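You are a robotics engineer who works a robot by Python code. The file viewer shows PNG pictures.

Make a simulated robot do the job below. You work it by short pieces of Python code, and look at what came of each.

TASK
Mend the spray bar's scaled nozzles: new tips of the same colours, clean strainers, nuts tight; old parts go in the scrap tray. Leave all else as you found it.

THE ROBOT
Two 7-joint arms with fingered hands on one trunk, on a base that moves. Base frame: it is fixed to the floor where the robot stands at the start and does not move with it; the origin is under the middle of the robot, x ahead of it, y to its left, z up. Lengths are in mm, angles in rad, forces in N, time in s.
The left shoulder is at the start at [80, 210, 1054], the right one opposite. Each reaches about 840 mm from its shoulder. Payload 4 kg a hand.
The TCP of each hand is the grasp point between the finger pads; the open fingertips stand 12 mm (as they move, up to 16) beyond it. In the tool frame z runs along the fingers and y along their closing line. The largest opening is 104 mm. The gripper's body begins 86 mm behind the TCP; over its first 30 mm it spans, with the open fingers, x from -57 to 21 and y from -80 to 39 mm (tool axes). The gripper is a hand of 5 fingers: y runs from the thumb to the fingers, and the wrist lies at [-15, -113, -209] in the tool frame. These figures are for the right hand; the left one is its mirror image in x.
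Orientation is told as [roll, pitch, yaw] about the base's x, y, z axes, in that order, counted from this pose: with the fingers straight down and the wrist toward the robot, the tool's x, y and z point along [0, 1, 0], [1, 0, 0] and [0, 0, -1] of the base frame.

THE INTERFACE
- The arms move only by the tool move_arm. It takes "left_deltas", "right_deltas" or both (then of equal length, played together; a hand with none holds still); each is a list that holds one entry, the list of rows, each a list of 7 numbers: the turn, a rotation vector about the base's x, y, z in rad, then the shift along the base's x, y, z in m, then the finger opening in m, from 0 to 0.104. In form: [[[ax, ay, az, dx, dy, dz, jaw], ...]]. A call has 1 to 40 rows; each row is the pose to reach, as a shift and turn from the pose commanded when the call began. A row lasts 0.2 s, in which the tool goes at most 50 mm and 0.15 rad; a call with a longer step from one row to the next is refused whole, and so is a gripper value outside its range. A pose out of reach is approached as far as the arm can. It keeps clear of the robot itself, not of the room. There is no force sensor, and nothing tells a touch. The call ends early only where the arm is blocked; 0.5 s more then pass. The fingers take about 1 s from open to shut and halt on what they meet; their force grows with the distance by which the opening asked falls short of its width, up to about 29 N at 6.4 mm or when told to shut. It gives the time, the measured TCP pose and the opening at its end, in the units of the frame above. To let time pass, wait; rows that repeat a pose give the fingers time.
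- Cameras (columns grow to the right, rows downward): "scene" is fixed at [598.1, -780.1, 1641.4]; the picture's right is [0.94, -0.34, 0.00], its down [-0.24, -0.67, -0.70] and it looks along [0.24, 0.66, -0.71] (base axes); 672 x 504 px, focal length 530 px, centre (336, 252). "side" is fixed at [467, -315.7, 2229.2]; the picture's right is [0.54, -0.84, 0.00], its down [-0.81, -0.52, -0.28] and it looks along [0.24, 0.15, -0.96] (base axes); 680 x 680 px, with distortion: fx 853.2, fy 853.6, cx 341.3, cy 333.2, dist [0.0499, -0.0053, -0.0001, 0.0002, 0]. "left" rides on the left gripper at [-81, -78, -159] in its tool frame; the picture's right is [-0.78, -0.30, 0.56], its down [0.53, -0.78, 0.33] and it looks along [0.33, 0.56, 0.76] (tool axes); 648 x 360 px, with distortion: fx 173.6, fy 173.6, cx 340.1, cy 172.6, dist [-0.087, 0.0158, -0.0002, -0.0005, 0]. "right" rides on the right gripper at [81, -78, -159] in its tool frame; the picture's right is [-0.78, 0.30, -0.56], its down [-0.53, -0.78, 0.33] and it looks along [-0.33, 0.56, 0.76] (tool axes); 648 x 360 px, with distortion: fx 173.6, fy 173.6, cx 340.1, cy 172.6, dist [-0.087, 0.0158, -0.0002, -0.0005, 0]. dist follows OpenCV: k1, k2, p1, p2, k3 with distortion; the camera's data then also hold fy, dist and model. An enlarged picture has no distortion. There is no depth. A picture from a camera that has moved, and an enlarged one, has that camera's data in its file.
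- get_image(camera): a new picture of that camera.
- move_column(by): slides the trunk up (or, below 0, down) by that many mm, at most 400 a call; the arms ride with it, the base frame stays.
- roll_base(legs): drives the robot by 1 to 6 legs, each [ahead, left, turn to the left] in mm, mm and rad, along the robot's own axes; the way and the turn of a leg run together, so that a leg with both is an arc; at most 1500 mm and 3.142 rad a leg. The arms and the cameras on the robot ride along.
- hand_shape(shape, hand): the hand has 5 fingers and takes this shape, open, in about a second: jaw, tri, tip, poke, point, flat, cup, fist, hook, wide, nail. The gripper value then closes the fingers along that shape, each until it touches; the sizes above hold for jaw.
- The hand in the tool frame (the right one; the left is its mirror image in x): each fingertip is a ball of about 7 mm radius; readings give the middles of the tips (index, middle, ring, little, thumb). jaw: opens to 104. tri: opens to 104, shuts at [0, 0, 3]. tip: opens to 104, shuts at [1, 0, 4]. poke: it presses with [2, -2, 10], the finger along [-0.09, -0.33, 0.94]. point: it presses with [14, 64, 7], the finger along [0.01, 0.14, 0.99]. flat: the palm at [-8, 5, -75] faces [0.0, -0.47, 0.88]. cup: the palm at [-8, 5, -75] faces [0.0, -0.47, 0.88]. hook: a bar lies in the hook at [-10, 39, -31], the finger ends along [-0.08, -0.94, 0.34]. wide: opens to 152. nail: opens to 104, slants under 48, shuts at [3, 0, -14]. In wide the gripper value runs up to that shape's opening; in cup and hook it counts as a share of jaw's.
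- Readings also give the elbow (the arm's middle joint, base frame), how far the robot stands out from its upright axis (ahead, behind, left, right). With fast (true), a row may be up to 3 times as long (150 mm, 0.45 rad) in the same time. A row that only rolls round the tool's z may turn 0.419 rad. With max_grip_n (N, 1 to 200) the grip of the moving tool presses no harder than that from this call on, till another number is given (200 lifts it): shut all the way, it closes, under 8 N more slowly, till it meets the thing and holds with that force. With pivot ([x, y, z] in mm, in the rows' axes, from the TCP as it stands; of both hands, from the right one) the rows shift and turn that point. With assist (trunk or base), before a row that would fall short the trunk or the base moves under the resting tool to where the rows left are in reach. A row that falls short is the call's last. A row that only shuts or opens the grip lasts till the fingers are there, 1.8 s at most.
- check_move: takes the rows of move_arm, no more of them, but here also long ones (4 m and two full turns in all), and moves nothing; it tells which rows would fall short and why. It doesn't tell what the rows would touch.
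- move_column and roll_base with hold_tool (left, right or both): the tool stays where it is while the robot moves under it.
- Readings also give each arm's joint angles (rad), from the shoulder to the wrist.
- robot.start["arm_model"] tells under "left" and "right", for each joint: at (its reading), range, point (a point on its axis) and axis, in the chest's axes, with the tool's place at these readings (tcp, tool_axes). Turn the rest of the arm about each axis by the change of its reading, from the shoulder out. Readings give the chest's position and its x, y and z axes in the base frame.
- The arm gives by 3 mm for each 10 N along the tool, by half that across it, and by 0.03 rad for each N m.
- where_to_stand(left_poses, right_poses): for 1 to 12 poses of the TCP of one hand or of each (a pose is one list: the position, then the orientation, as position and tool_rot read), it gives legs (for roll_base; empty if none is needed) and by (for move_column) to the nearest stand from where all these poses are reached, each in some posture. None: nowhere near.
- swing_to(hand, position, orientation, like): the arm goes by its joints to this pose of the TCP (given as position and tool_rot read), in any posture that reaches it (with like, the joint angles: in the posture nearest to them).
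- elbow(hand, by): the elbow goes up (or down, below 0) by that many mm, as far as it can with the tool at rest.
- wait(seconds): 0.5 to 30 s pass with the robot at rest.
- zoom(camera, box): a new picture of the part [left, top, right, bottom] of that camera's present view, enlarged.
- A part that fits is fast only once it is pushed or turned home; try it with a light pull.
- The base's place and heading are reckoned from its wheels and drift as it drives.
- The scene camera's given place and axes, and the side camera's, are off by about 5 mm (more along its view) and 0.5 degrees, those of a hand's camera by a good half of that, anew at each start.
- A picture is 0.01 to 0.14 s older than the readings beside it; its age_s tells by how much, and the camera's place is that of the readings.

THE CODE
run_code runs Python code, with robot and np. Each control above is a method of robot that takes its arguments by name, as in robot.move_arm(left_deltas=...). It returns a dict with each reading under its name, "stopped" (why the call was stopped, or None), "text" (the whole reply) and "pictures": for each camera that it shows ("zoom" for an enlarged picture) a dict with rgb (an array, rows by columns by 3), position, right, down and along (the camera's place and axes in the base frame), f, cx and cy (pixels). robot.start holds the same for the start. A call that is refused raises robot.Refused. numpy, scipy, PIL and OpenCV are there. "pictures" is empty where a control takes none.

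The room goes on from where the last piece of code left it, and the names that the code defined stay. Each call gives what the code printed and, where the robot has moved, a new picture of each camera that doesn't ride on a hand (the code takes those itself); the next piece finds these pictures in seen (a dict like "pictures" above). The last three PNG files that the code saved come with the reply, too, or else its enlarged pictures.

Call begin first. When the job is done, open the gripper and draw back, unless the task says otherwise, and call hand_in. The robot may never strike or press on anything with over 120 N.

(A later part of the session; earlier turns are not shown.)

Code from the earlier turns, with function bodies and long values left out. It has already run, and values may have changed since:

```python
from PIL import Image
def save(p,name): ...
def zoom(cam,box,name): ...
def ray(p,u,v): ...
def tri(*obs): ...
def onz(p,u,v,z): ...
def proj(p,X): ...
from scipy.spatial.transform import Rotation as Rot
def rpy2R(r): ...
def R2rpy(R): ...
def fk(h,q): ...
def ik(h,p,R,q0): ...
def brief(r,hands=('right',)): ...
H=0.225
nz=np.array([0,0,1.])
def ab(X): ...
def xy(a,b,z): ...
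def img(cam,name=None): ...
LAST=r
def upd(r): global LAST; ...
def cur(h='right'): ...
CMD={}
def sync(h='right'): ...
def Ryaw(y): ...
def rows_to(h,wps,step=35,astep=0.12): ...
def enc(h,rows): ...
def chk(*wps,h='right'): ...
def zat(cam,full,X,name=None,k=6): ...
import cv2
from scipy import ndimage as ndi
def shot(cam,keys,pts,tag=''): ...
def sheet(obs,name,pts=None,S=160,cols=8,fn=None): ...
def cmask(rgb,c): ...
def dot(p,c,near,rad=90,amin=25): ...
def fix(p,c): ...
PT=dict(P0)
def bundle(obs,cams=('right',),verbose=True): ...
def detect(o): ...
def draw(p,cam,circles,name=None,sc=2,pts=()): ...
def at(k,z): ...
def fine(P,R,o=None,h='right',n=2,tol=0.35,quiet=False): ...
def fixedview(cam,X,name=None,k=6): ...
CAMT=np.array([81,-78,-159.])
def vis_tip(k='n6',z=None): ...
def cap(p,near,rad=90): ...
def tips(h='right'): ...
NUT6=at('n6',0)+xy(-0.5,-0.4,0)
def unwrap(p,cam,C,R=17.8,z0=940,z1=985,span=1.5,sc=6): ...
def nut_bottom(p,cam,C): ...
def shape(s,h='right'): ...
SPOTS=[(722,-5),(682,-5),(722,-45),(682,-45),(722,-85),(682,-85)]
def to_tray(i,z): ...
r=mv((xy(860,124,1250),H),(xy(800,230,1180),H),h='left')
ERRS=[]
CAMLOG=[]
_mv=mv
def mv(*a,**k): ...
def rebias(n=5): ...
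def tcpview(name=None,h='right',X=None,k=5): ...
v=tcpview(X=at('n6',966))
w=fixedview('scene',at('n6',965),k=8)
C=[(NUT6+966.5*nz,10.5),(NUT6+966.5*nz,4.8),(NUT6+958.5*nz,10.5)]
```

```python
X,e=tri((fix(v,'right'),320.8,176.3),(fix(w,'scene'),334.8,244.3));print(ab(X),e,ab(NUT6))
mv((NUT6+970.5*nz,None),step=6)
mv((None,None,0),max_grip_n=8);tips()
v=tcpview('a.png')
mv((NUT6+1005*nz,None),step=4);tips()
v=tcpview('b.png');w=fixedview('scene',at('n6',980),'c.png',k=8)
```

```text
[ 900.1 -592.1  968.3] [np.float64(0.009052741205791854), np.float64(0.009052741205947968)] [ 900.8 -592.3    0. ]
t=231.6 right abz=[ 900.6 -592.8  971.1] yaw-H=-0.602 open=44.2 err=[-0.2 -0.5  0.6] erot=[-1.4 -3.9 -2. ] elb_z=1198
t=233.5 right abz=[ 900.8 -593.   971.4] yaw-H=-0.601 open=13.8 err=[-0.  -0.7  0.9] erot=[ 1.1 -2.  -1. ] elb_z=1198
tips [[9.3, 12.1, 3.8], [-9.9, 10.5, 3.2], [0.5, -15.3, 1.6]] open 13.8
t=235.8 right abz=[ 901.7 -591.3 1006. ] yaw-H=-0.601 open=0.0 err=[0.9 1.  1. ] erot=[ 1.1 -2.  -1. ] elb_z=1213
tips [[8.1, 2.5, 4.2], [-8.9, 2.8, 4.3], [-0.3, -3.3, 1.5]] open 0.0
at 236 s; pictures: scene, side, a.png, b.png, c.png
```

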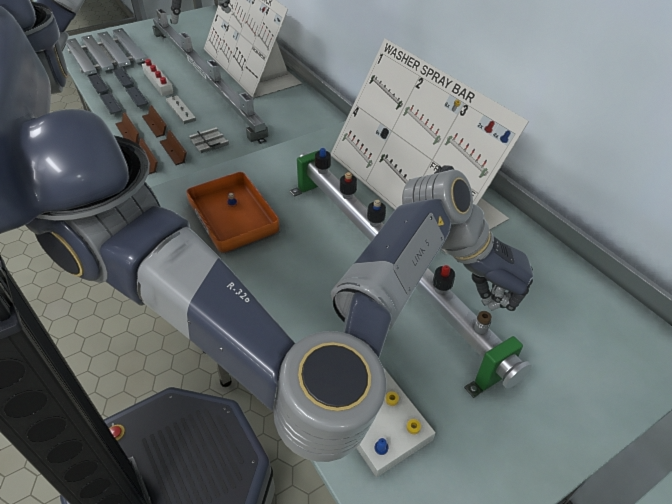

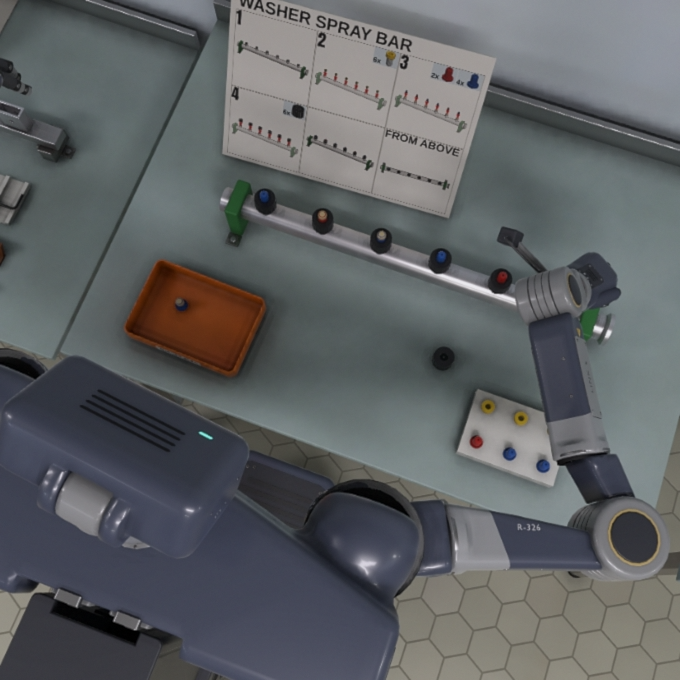

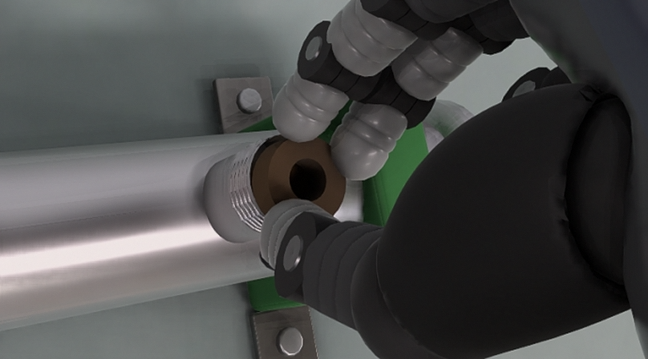

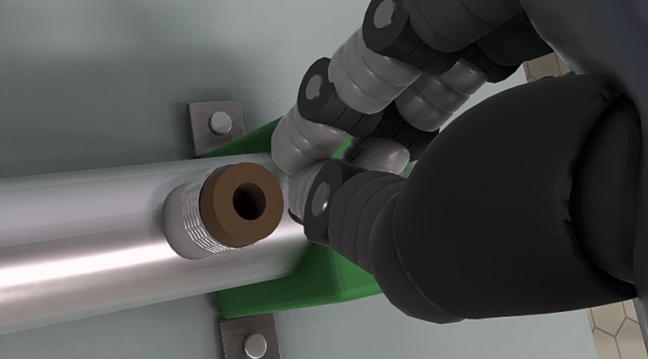

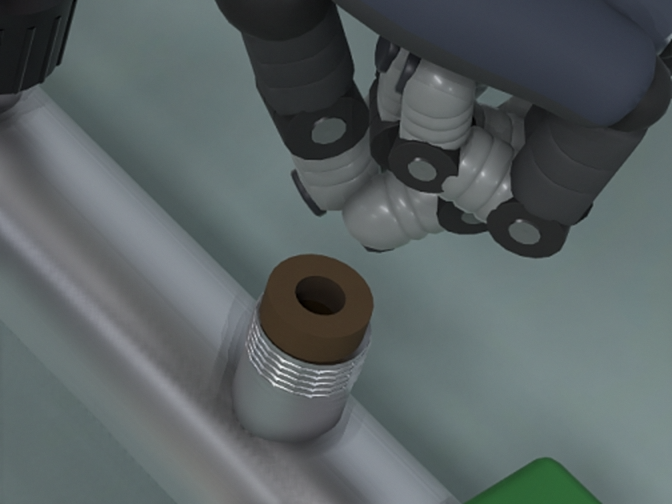

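```python
X,e=tri((fix(v,'right'),248.5,201),(fix(w,'scene'),320,295));print(ab(X),e,ab(NUT6))
mv((None,None,40));mv((NUT6+968*nz,None),step=8)
mv((None,None,0),max_grip_n=12);tips()
v=tcpview('a.png')
mv((NUT6+974*nz,None),step=2);tips()
v=tcpview('b.png');w=fixedview('scene',at('n6',970),'c.png',k=8)
```

```text
[ 900.7 -592.3  967.3] [np.float64(0.14812853589461), np.float64(0.14812853589472286)] [ 900.8 -592.3    0. ]
t=236.9 right abz=[ 901.7 -591.3 1005.7] yaw-H=-0.601 open=40.3 err=[0.9 1.  0.7] erot=[ 1.1 -2.  -1. ] elb_z=1213
t=238.3 right abz=[ 899.4 -591.8  967.6] yaw-H=-0.601 open=40.3 err=[-1.4  0.5 -0.4] erot=[ 1.1 -2.  -1. ] elb_z=1194
t=240.2 right abz=[ 899.4 -591.4  968.3] yaw-H=-0.601 open=13.1 err=[-1.4  0.9  0.3] erot=[ 1.1 -2.  -1. ] elb_z=1194
tips [[8.8, 12.4, 3.8], [-8.3, 12.4, 4.8], [0.0, -14.5, 3.0]] open 13.1
t=241.3 right abz=[ 900.8 -591.6  974.1] yaw-H=-0.601 open=9.5 err=[-0.   0.7  0.1] erot=[ 0.5 -2.8 -1. ] elb_z=1195
tips [[8.6, 6.9, 2.9], [-9.2, 9.7, 3.2], [0.7, -8.5, 2.5]] open 9.5
at 241 s; pictures: scene, side, a.png, b.png, c.png
```

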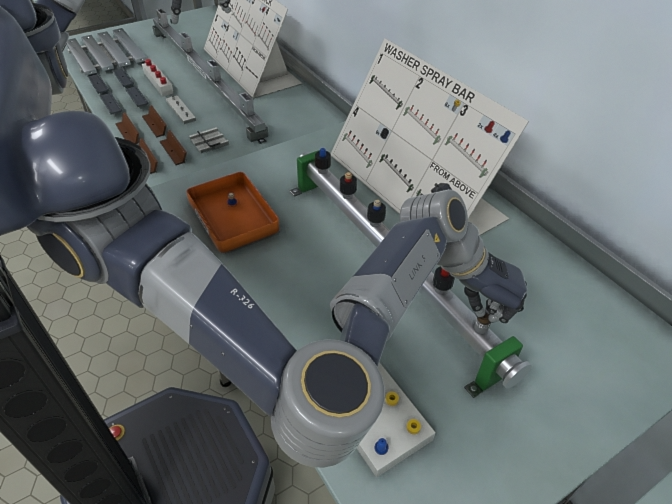

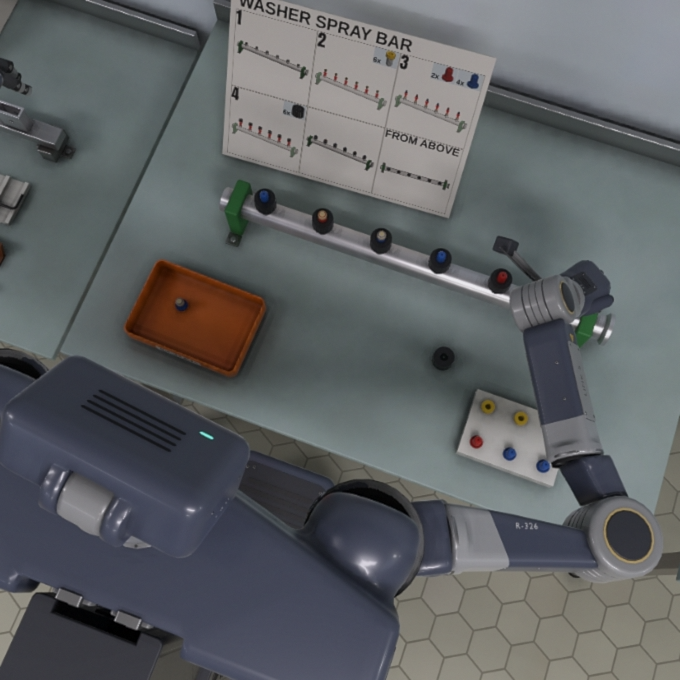

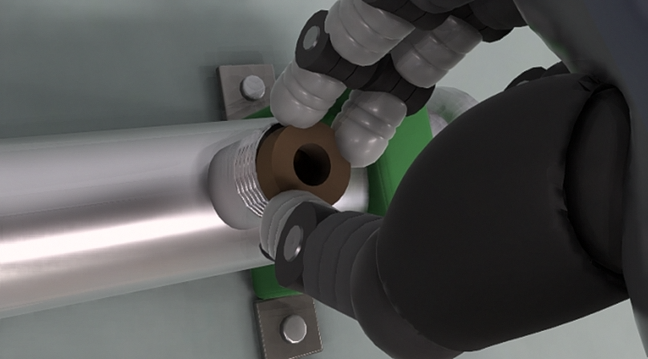

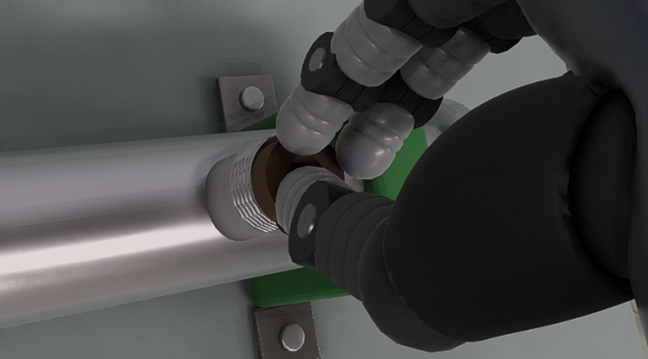

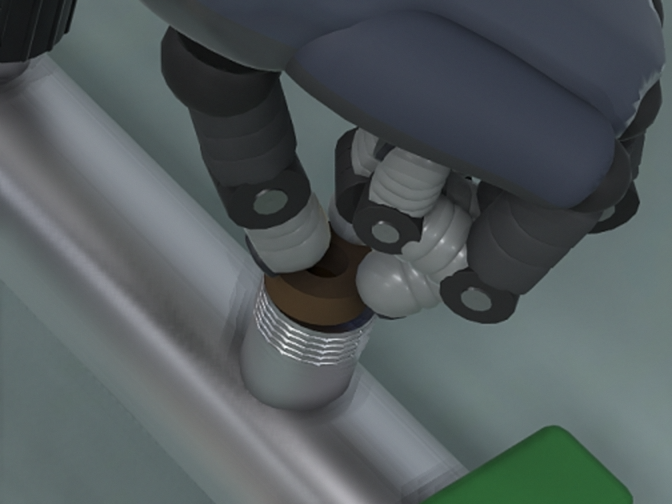

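```python
mv((None,None,44));mv((NUT6+1000*nz,None),step=8);tips()
v=tcpview(k=6);w=fixedview('scene',at('n6',985),k=8)
def balls(p,cam,im,sc=2,rad=7,dz=0):
    q=fix(p,cam);P,Q=CMD['right']
    for i in (0,1,4):
        X=P+Q@np.array(LAST['right_fingertips'][i])+dz*nz;d=(X-q['position']);L=np.linalg.norm(d);d/=L
        e1=np.cross(d,nz);e1/=np.linalg.norm(e1);e2=np.cross(d,e1)
        for t in np.linspace(0,2*np.pi,36,endpoint=False):
            u,vv=(proj(q,X+rad*(e1*np.cos(t)+e2*np.sin(t)))+.5)*sc-.5
            cv2.circle(im,(int(round(u)),int(round(vv))),1,(255,0,255) if dz==0 else (0,255,255),-1)
    return im
def cmdcam(p):
    P,Q=CMD['right'];q=dict(p);q['position']=P+Q@CAMT
    q['right']=Q@np.array([-0.7764,0.297,-0.5559]);q['down']=Q@np.array([-0.5349,-0.777,0.332]);q['along']=Q@np.array([-0.3333,0.555,0.7621]);return q
print(np.mean(CAMLOG,0),len(CAMLOG))
im=draw(cmdcam(v),'right',[(NUT6+967.3*nz,10.3)]);balls(cmdcam(v),'right',im);balls(cmdcam(v),'right',im,dz=3);Image.fromarray(im).save('a.png')
im=draw(w,'scene',[(NUT6+967.3*nz,10.3)]);balls(w,'scene',im);balls(w,'scene',im,dz=3);Image.fromarray(im).save('b.png')
```

```text
t=242.4 right abz=[ 900.4 -591.4  973.8] yaw-H=-0.601 open=43.7 err=[-0.5  0.9 -0.2] erot=[ 1.1 -2.  -1. ] elb_z=1195
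t=243.5 right abz=[ 901.4 -590.7  998.1] yaw-H=-0.601 open=44.3 err=[ 0.6  1.6 -1.9] erot=[ 1.1 -2.  -1. ] elb_z=1213
tips [[9.4, 29.1, 4.8], [-8.6, 29.1, 3.7], [0.1, -30.5, 3.4]] open 44.3
[  80.8  -79.1 -159.5] 6
at 244 s; pictures: scene, side, a.png, b.png
```

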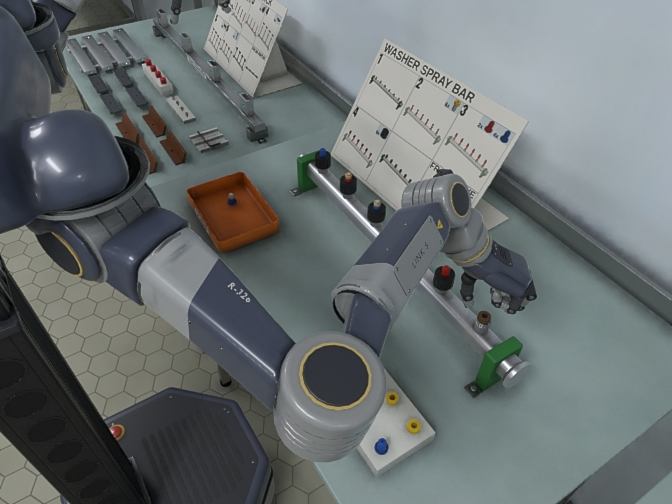

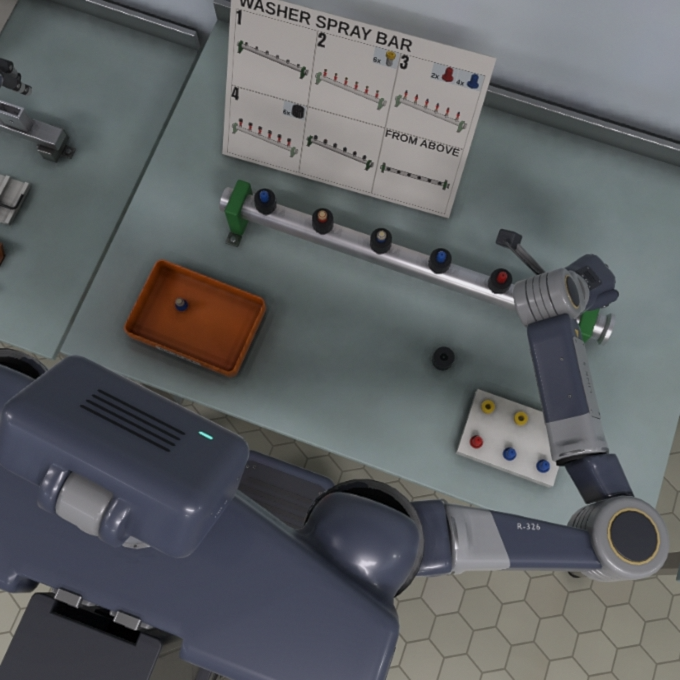

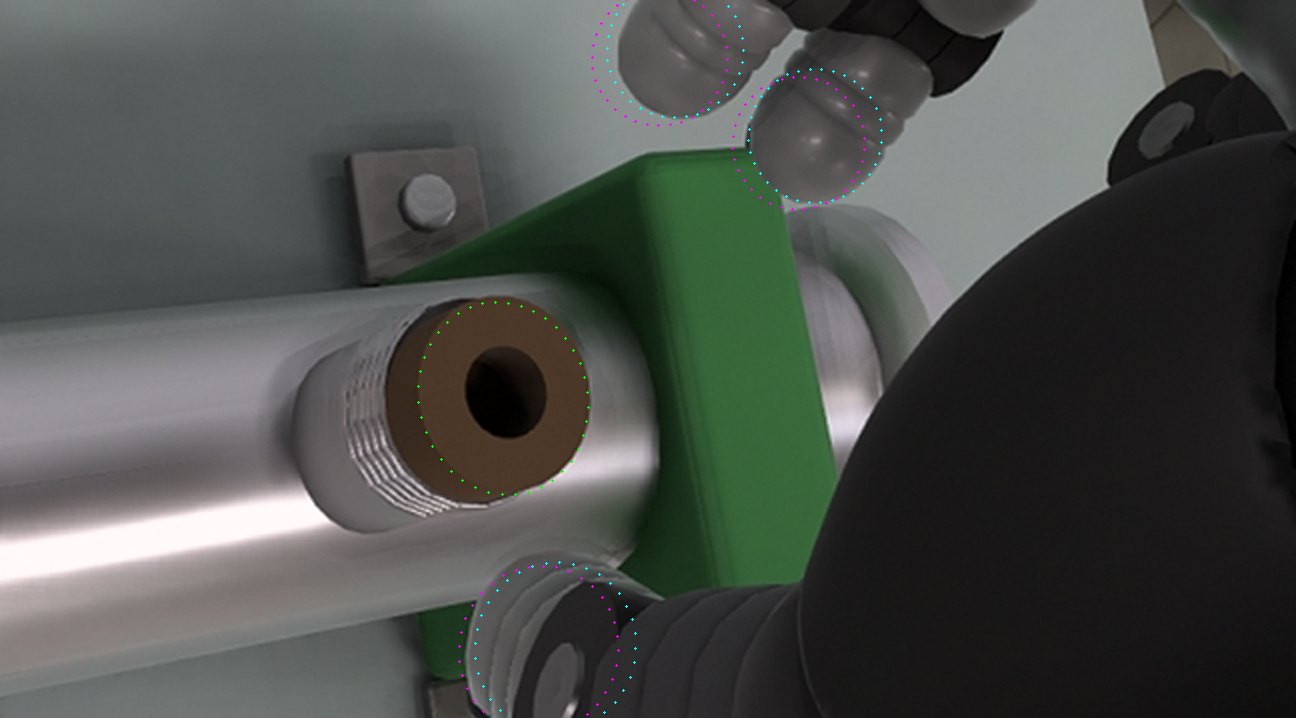

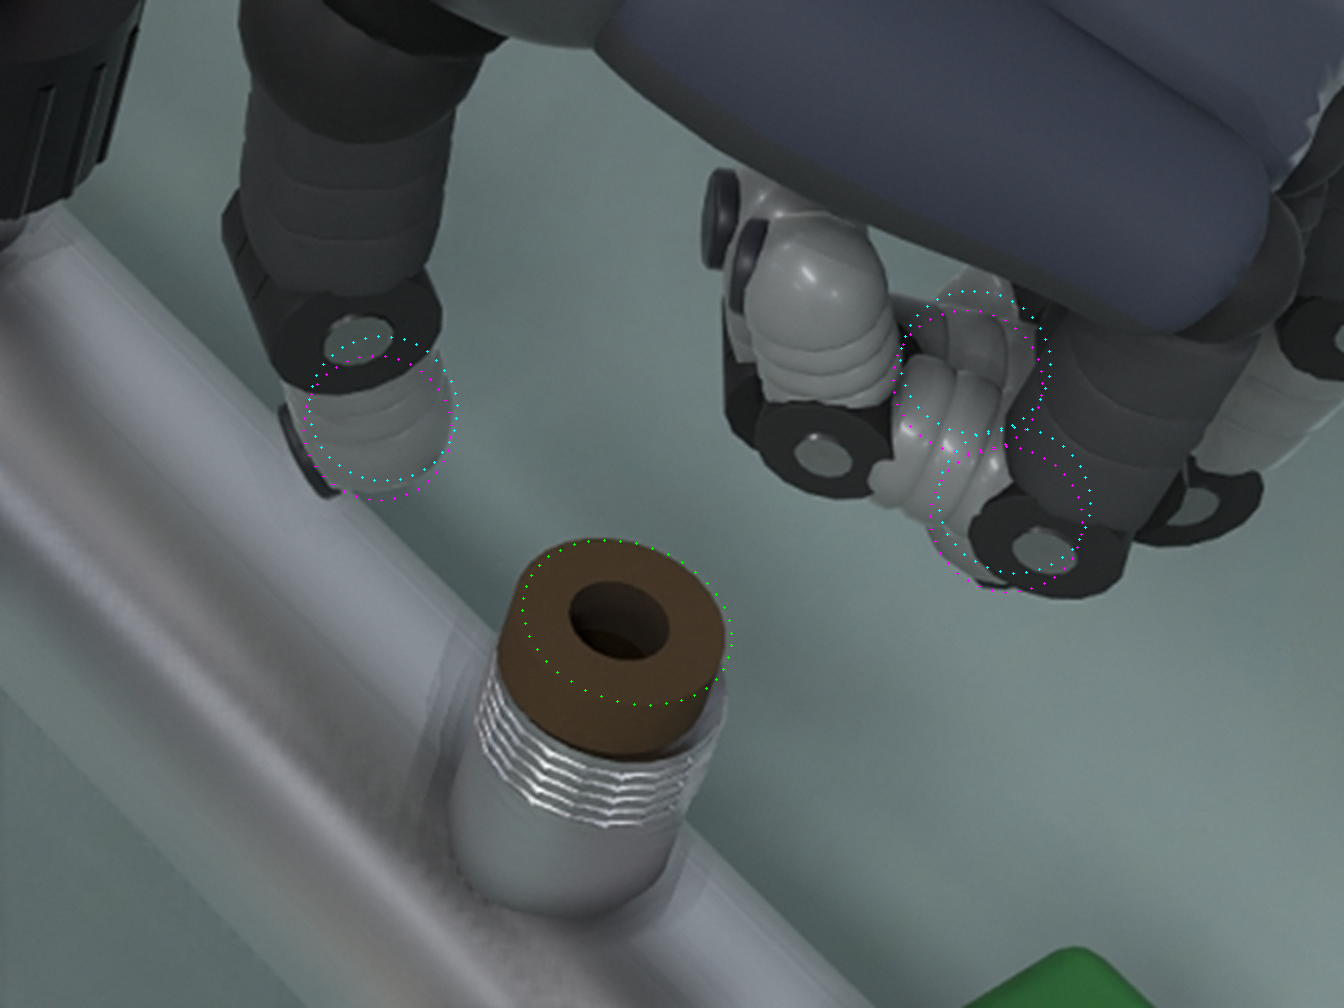

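```python
mv((NUT6+1040*nz,None),step=20)
shape('nail')
ims=[];ims2=[]
for o in (48,36,28,20):
    mv((None,None,o),quiet=True);print(o,LAST['right_fingertips'],LAST['right_opening'])
    if o in (36,20):
        ims.append(tcpview()['rgb']);ims2.append(fixedview('scene',CMD['right'][0]+10*nz,k=8)['rgb'])
Image.fromarray(np.vstack(ims)).save('a.png');Image.fromarray(np.hstack(ims2)).save('b.png')
```

```text
t=244.4 right abz=[ 900.3 -592.1 1040.5] yaw-H=-0.601 open=44.3 err=[-0.5  0.2  0.5] erot=[ 1.1 -2.  -1. ] elb_z=1232
[[0.4, 58.1, 1.8], [-8.7, -4.0, -43.7], [-24.4, -6.9, -55.1], [-35.7, -8.7, -62.3], [0.5, -58.1, 2.5]] 92.0
48 [[1.0, 31.2, -14.1], [-9.2, -4.1, -46.9], [-24.4, -6.9, -55.1], [-36.0, -8.3, -61.2], [0.6, -32.5, -14.8]] 48.3
36 [[1.8, 23.6, -14.0], [-9.2, -4.1, -46.9], [-24.4, -6.9, -55.1], [-36.7, -7.5, -62.0], [0.9, -25.7, -15.0]] 34.7
28 [[1.9, 20.8, -12.6], [-9.2, -4.1, -46.9], [-24.4, -6.9, -55.1], [-36.7, -7.5, -62.0], [1.9, -20.7, -14.8]] 27.4
20 [[3.4, 17.0, -12.8], [-9.2, -4.1, -46.9], [-24.4, -6.9, -55.1], [-36.7, -7.5, -62.0], [2.7, -17.9, -14.3]] 19.2
at 251 s; pictures: scene, side, a.png, b.png
```

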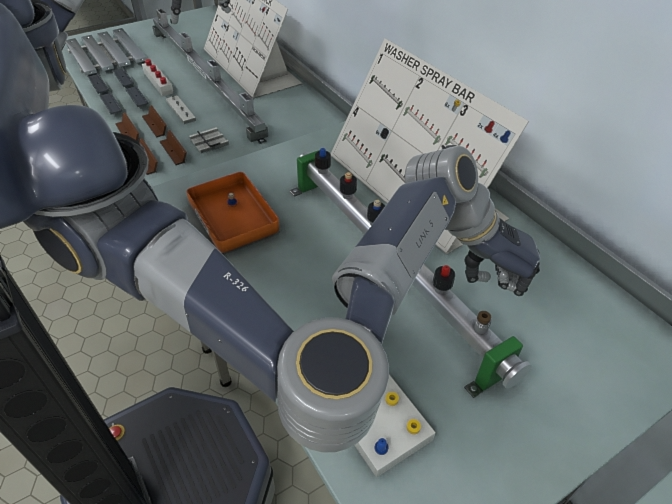

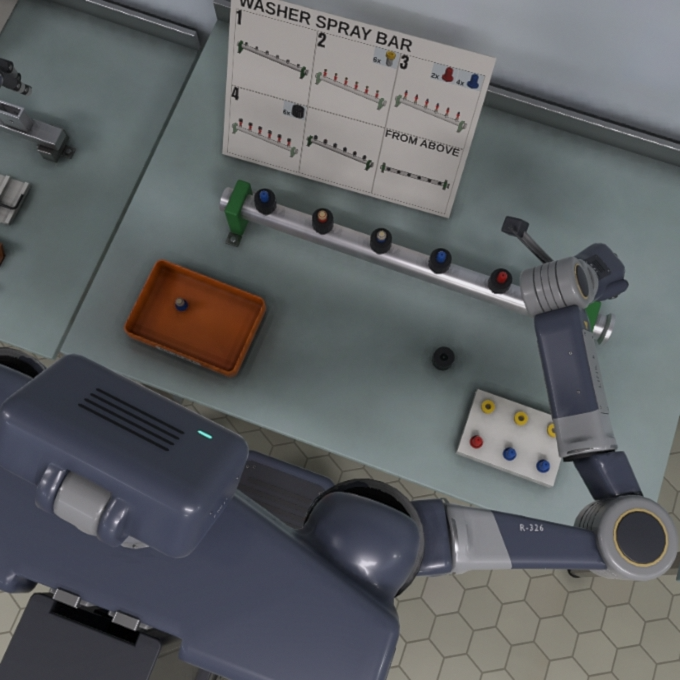

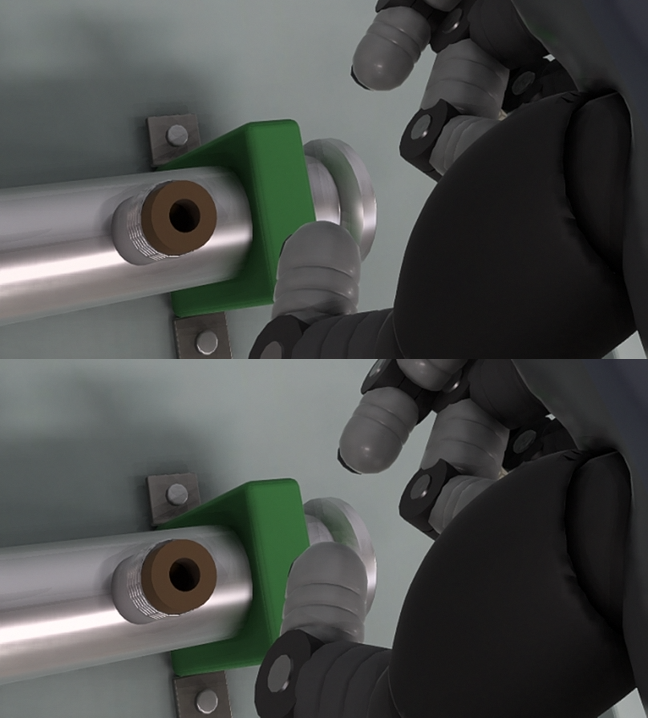

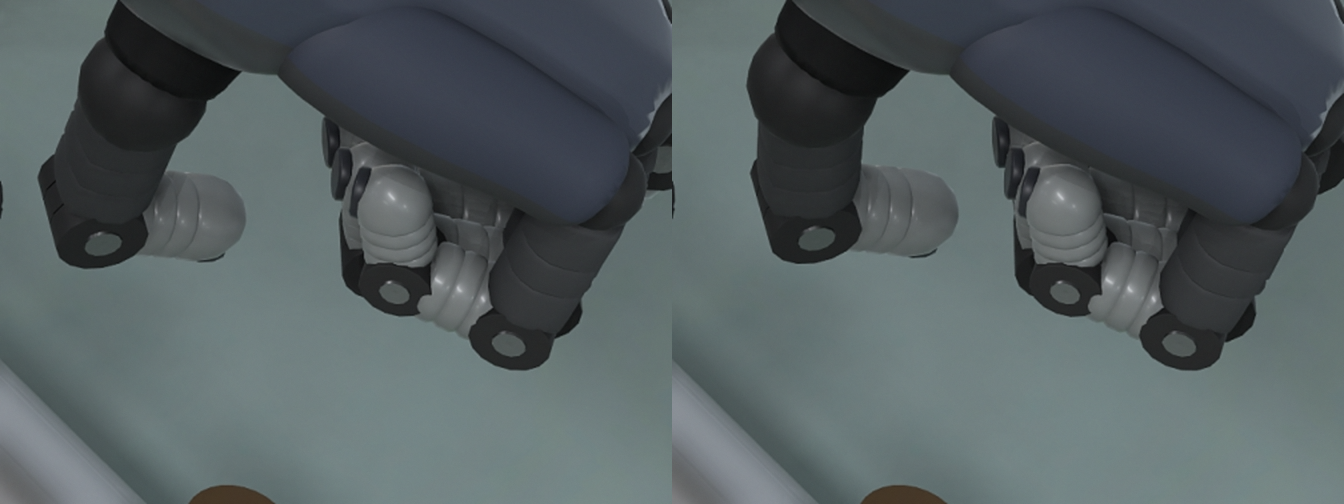

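```python
shape('tri')
mv((NUT6+1000*nz,None,40),step=20);mv((NUT6+965.5*nz,None),step=8);tips()
mv((None,None,0),max_grip_n=5);tips()
v=tcpview('a.png')
mv((NUT6+971.5*nz,None),step=2);tips()
v=tcpview('b.png');w=fixedview('scene',at('n6',970),'c.png',k=8)
```

```text
[[8.9, 56.9, 2.7], [-8.9, 54.1, 4.8], [-24.4, -6.9, -55.1], [-36.7, -7.5, -62.0], [0.5, -58.1, 1.5]] 95.7
t=252.4 right abz=[ 900.5 -591.5 1000.3] yaw-H=-0.601 open=63.6 err=[-0.3  0.8  0.3] erot=[ 1.1 -2.  -1. ] elb_z=1208
t=254.0 right abz=[ 900.5 -591.4  965.7] yaw-H=-0.603 open=40.2 err=[-0.4  0.9  0.2] erot=[ 0.5 -2.8 -3. ] elb_z=1192
tips [[9.0, 26.9, 3.4], [-9.5, 26.5, 3.6], [-0.3, -28.3, 3.1]] open 40.2
t=255.9 right abz=[ 900.5 -591.5  965.8] yaw-H=-0.599 open=15.8 err=[-0.3  0.8  0.3] erot=[ 1.3 -3.3  1. ] elb_z=1192
tips [[9.0, 15.2, 3.7], [-9.5, 13.7, 4.2], [0.5, -15.2, 3.3]] open 15.8
t=256.8 right abz=[ 900.5 -590.1  970.6] yaw-H=-0.599 open=15.4 err=[-0.3  2.2 -0.9] erot=[ 1.3 -3.3  1. ] elb_z=1195
tips [[10.1, 13.9, 3.6], [-8.6, 13.1, 2.7], [0.5, -15.2, 3.3]] open 15.4
at 257 s; pictures: scene, side, a.png, b.png, c.png
```

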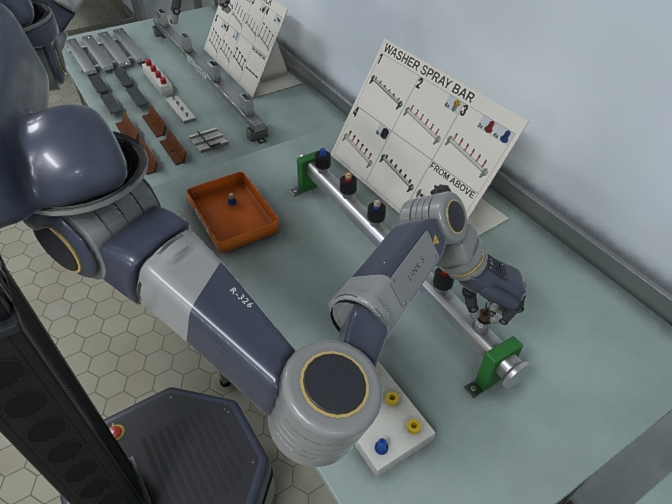

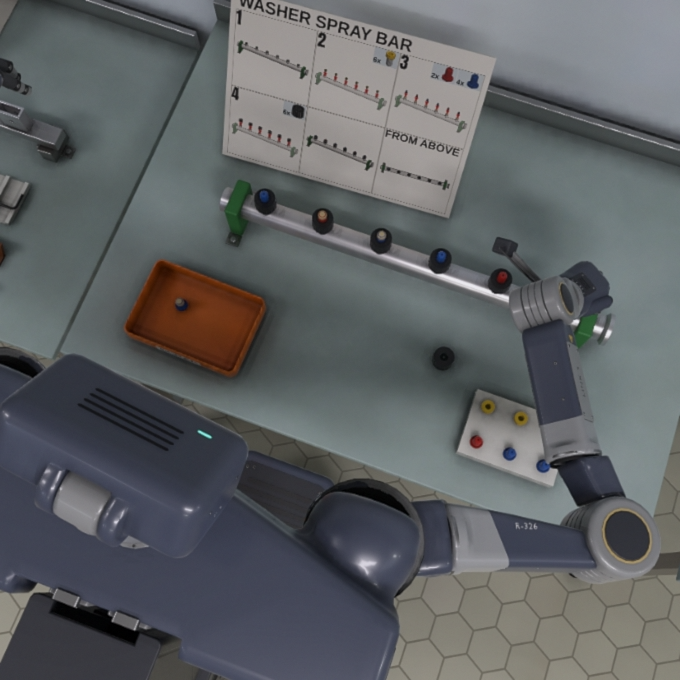

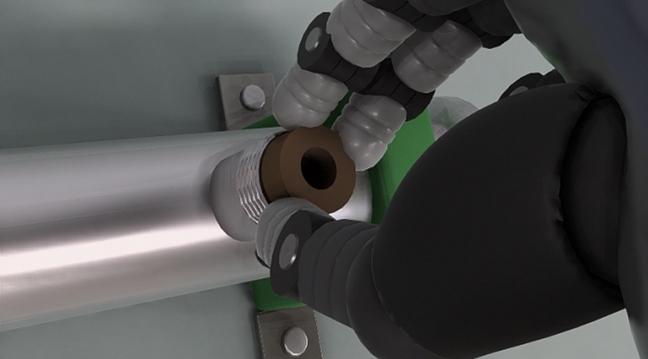

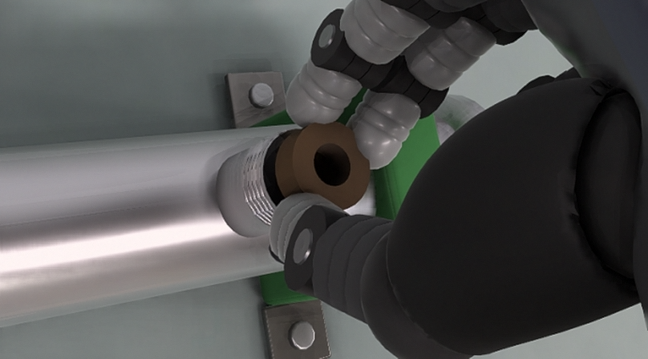

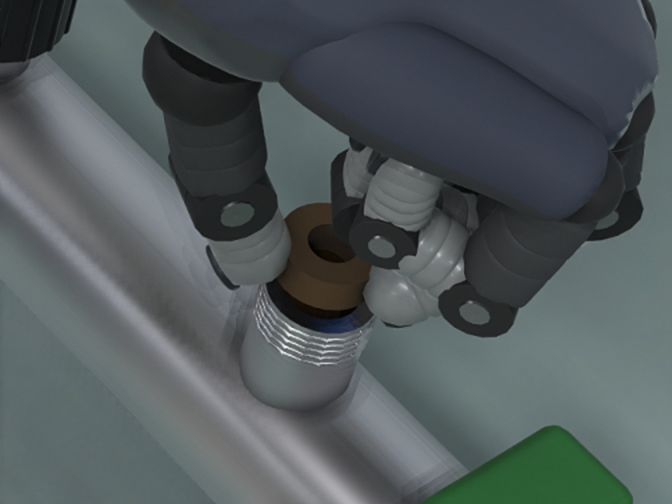

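```python
mv((NUT6+1010*nz,None),step=4);tips()
v=tcpview(k=6);w=fixedview('scene',at('n6',980),k=8)
c=CMD['right'][0]
draw(v,'right',[(NUT6+959*nz,11.5),(NUT6+959*nz,6.5)],'a.png');draw(w,'scene',[(NUT6+959*nz,11.5),(NUT6+959*nz,6.5),(c+1.8*nz,10.3),(c-6.2*nz,10.3),(c-22*nz,6)],'b.png')
```

```text
t=259.1 right abz=[ 900.5 -591.4 1010. ] yaw-H=-0.599 open=15.4 err=[-0.4  0.9  0. ] erot=[ 1.3 -3.3  1. ] elb_z=1218
tips [[10.1, 13.9, 3.6], [-8.6, 13.1, 2.7], [0.5, -15.2, 3.3]] open 15.4
at 259 s; pictures: scene, side, a.png, b.png
```

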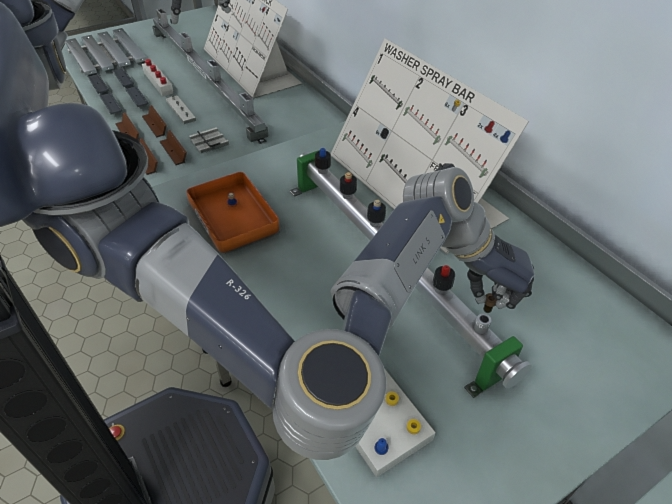

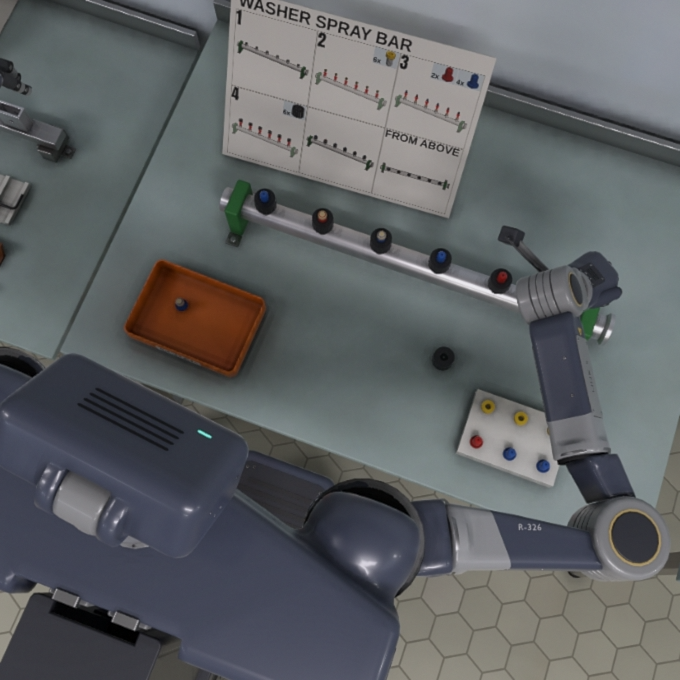

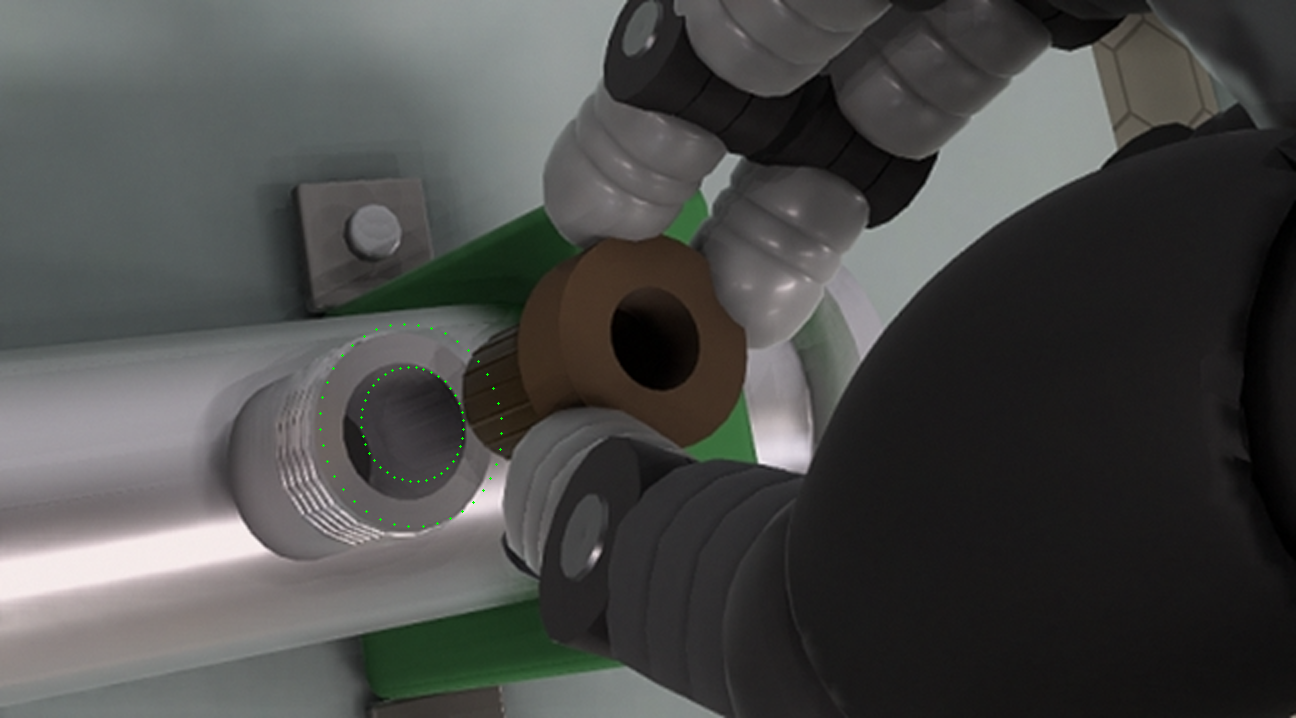

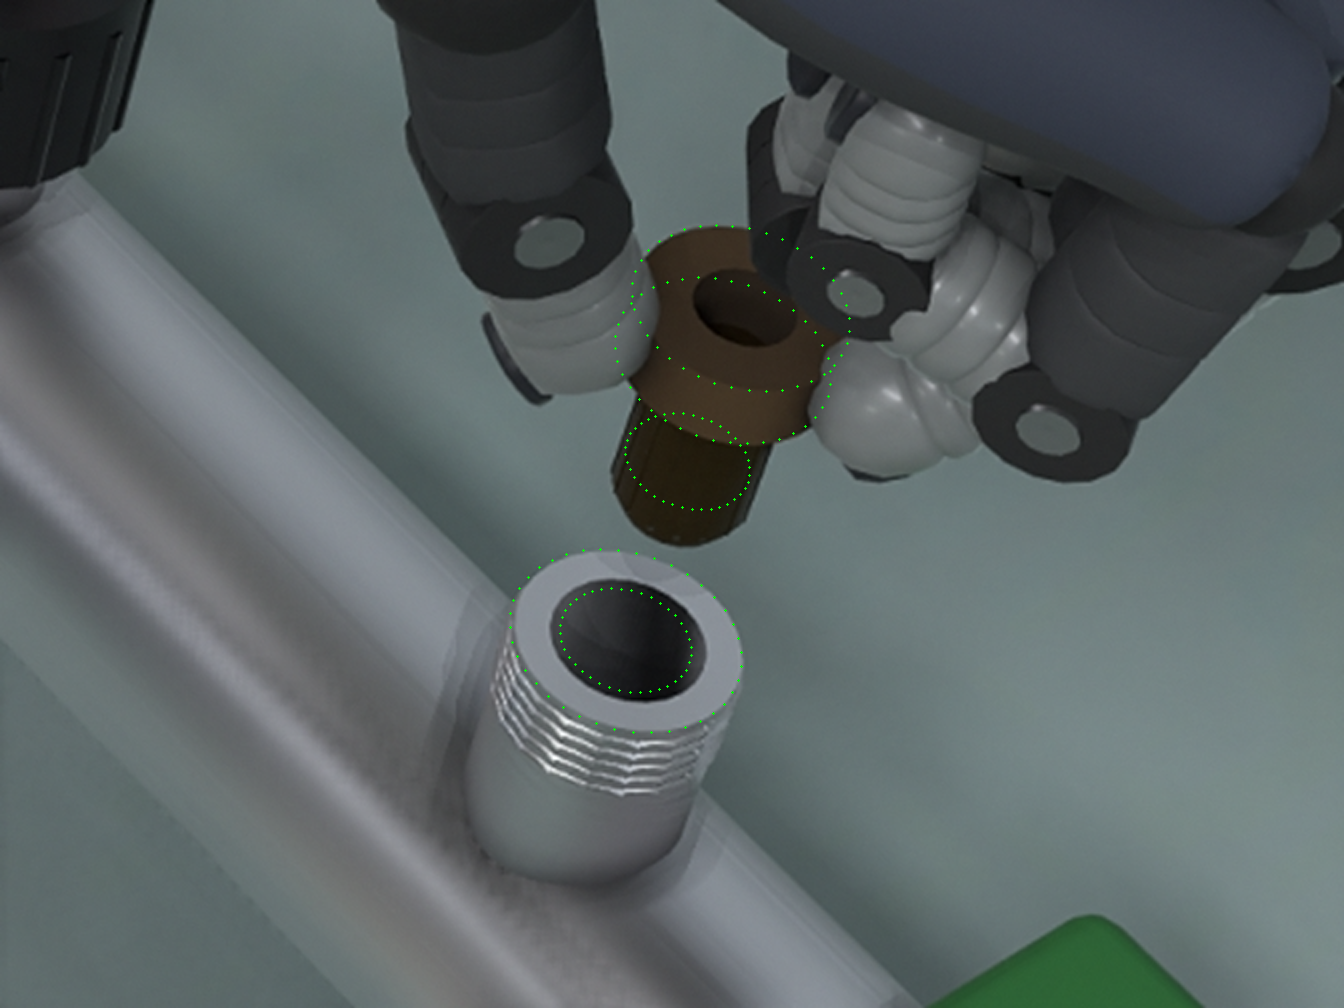

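```python
def to_tray(i,z):
    a,b=SPOTS[i];p=ab(CMD['right'][0])
    wps=[(xy(p[0],p[1],1045),None)]
    if p[1]<-400: wps.append((xy(800,-450,1040),H))
    mv(*wps,(xy(a+10,b-30,990),H+1.1),(xy(a,b,935),None),step=30)
    tips()
    mv((xy(a,b,z),None),step=12,quiet=True)
to_tray(1,889)
v=tcpview('a.png')
mv((None,None,34));mv((CMD['right'][0]+80*nz,None),step=20)
v=tcpview('b.png',X=xy(*SPOTS[1],865),k=3)
```

```text
t=264.9 right abz=[681.1  -3.6 934.8] yaw-H=1.097 open=13.6 err=[-0.9  1.4 -0.2] erot=[ 5.8 -1.8 -3. ] elb_z=1168
tips [[10.1, 13.9, 3.6], [-9.7, 12.9, 3.3], [0.5, -15.2, 3.3]] open 13.6
t=267.8 right abz=[682.2  -3.5 889.4] yaw-H=1.097 open=32.3 err=[0.2 1.5 0.4] erot=[ 5.8 -1.8 -3. ] elb_z=1141
t=269.4 right abz=[683.2  -3.  966.7] yaw-H=1.097 open=32.3 err=[ 1.2  2.  -2.3] erot=[ 5.8 -1.8 -3. ] elb_z=1186
at 269 s; pictures: scene, side, a.png, b.png
```

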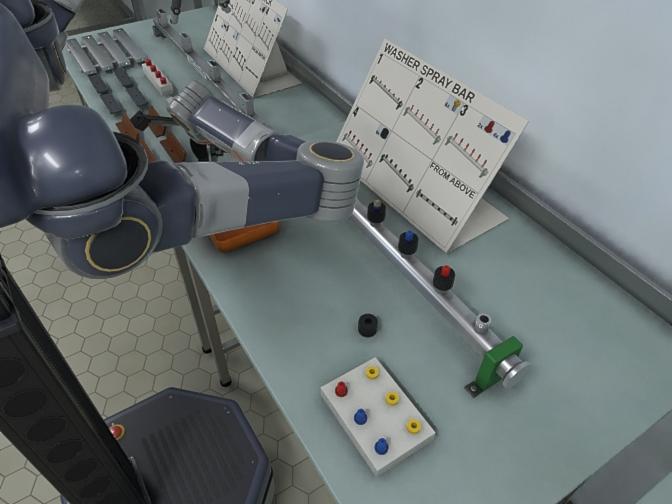

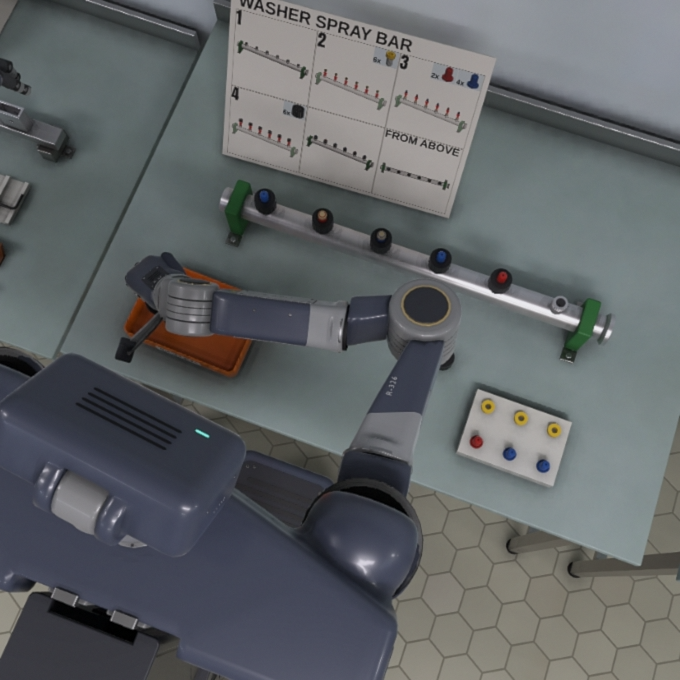

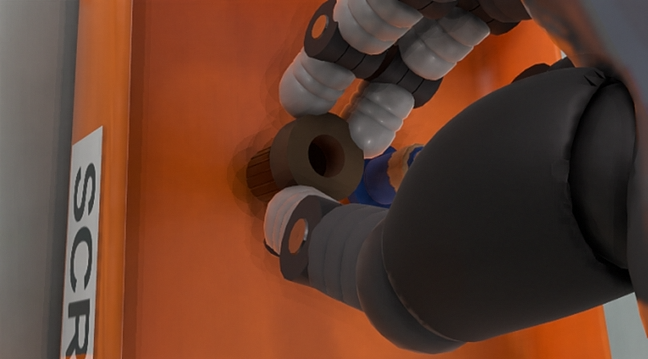

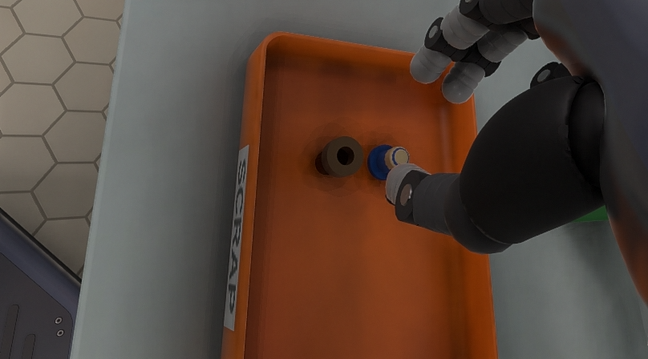

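```python
def from_tray():
    mv((xy(770,-150,1020),H+0.8,30),(xy(780,-450,1000),H-0.2),quiet=True)
def yellow_center(v,cam,X):
    # centre of the collar's top face: fit the yellow blob's outline with the collar's silhouette
    q=fix(v,cam);m=ndi.binary_fill_holes(cmask(v['rgb'],'yellow'));L,n=ndi.label(m)
    u=proj(q,X);ds=[np.linalg.norm(np.array(ndi.center_of_mass(L==i))[::-1]-u) if (L==i).sum()>500 else 1e9 for i in range(1,n+1)]
    m=L==(np.argmin(ds)+1);ys,xs=np.nonzero(m)
    return onz(q,xs.mean(),ys.mean(),X[2]-4)+4*nz
from_tray()
S=PT['s2'].copy();S[2]=0
mv((S+960*nz,H-0.6));mv((S+935*nz,None));mv((S+915*nz,None));tips()
v=tcpview(X=S+886*nz,k=6)
Xs=yellow_center(cmdcam(v),'right',S+886*nz);print(ab(Xs),ab(yellow_center(v,'right',S+886*nz)),ab(S))
draw(cmdcam(v),'right',[(Xs,10.3),(Xs-8*nz,10.3)],'a.png')
```

```text
t=274.9 right abz=[ 721.9 -596.   959.5] yaw-H=-0.595 open=29.8 err=[ 0.8  0.3 -0.5] erot=[-0.  -3.6  5. ] elb_z=1197
t=275.5 right abz=[ 720.6 -595.6  935.1] yaw-H=-0.594 open=29.8 err=[-0.5  0.7  0.1] erot=[-2.  -4.7  6. ] elb_z=1182
t=276.0 right abz=[ 720.7 -595.4  913.3] yaw-H=-0.596 open=29.8 err=[-0.4  0.9 -1.7] erot=[ 0.8 -4.2  4. ] elb_z=1172
tips [[9.1, 21.9, 3.6], [-8.6, 22.4, 3.3], [0.1, -23.3, 3.2]] open 29.8
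[ 721.8 -598.7  886. ] [ 722.8 -597.9  886. ] [ 721.1 -596.3    0. ]
at 276 s; pictures: scene, side, a.png
```

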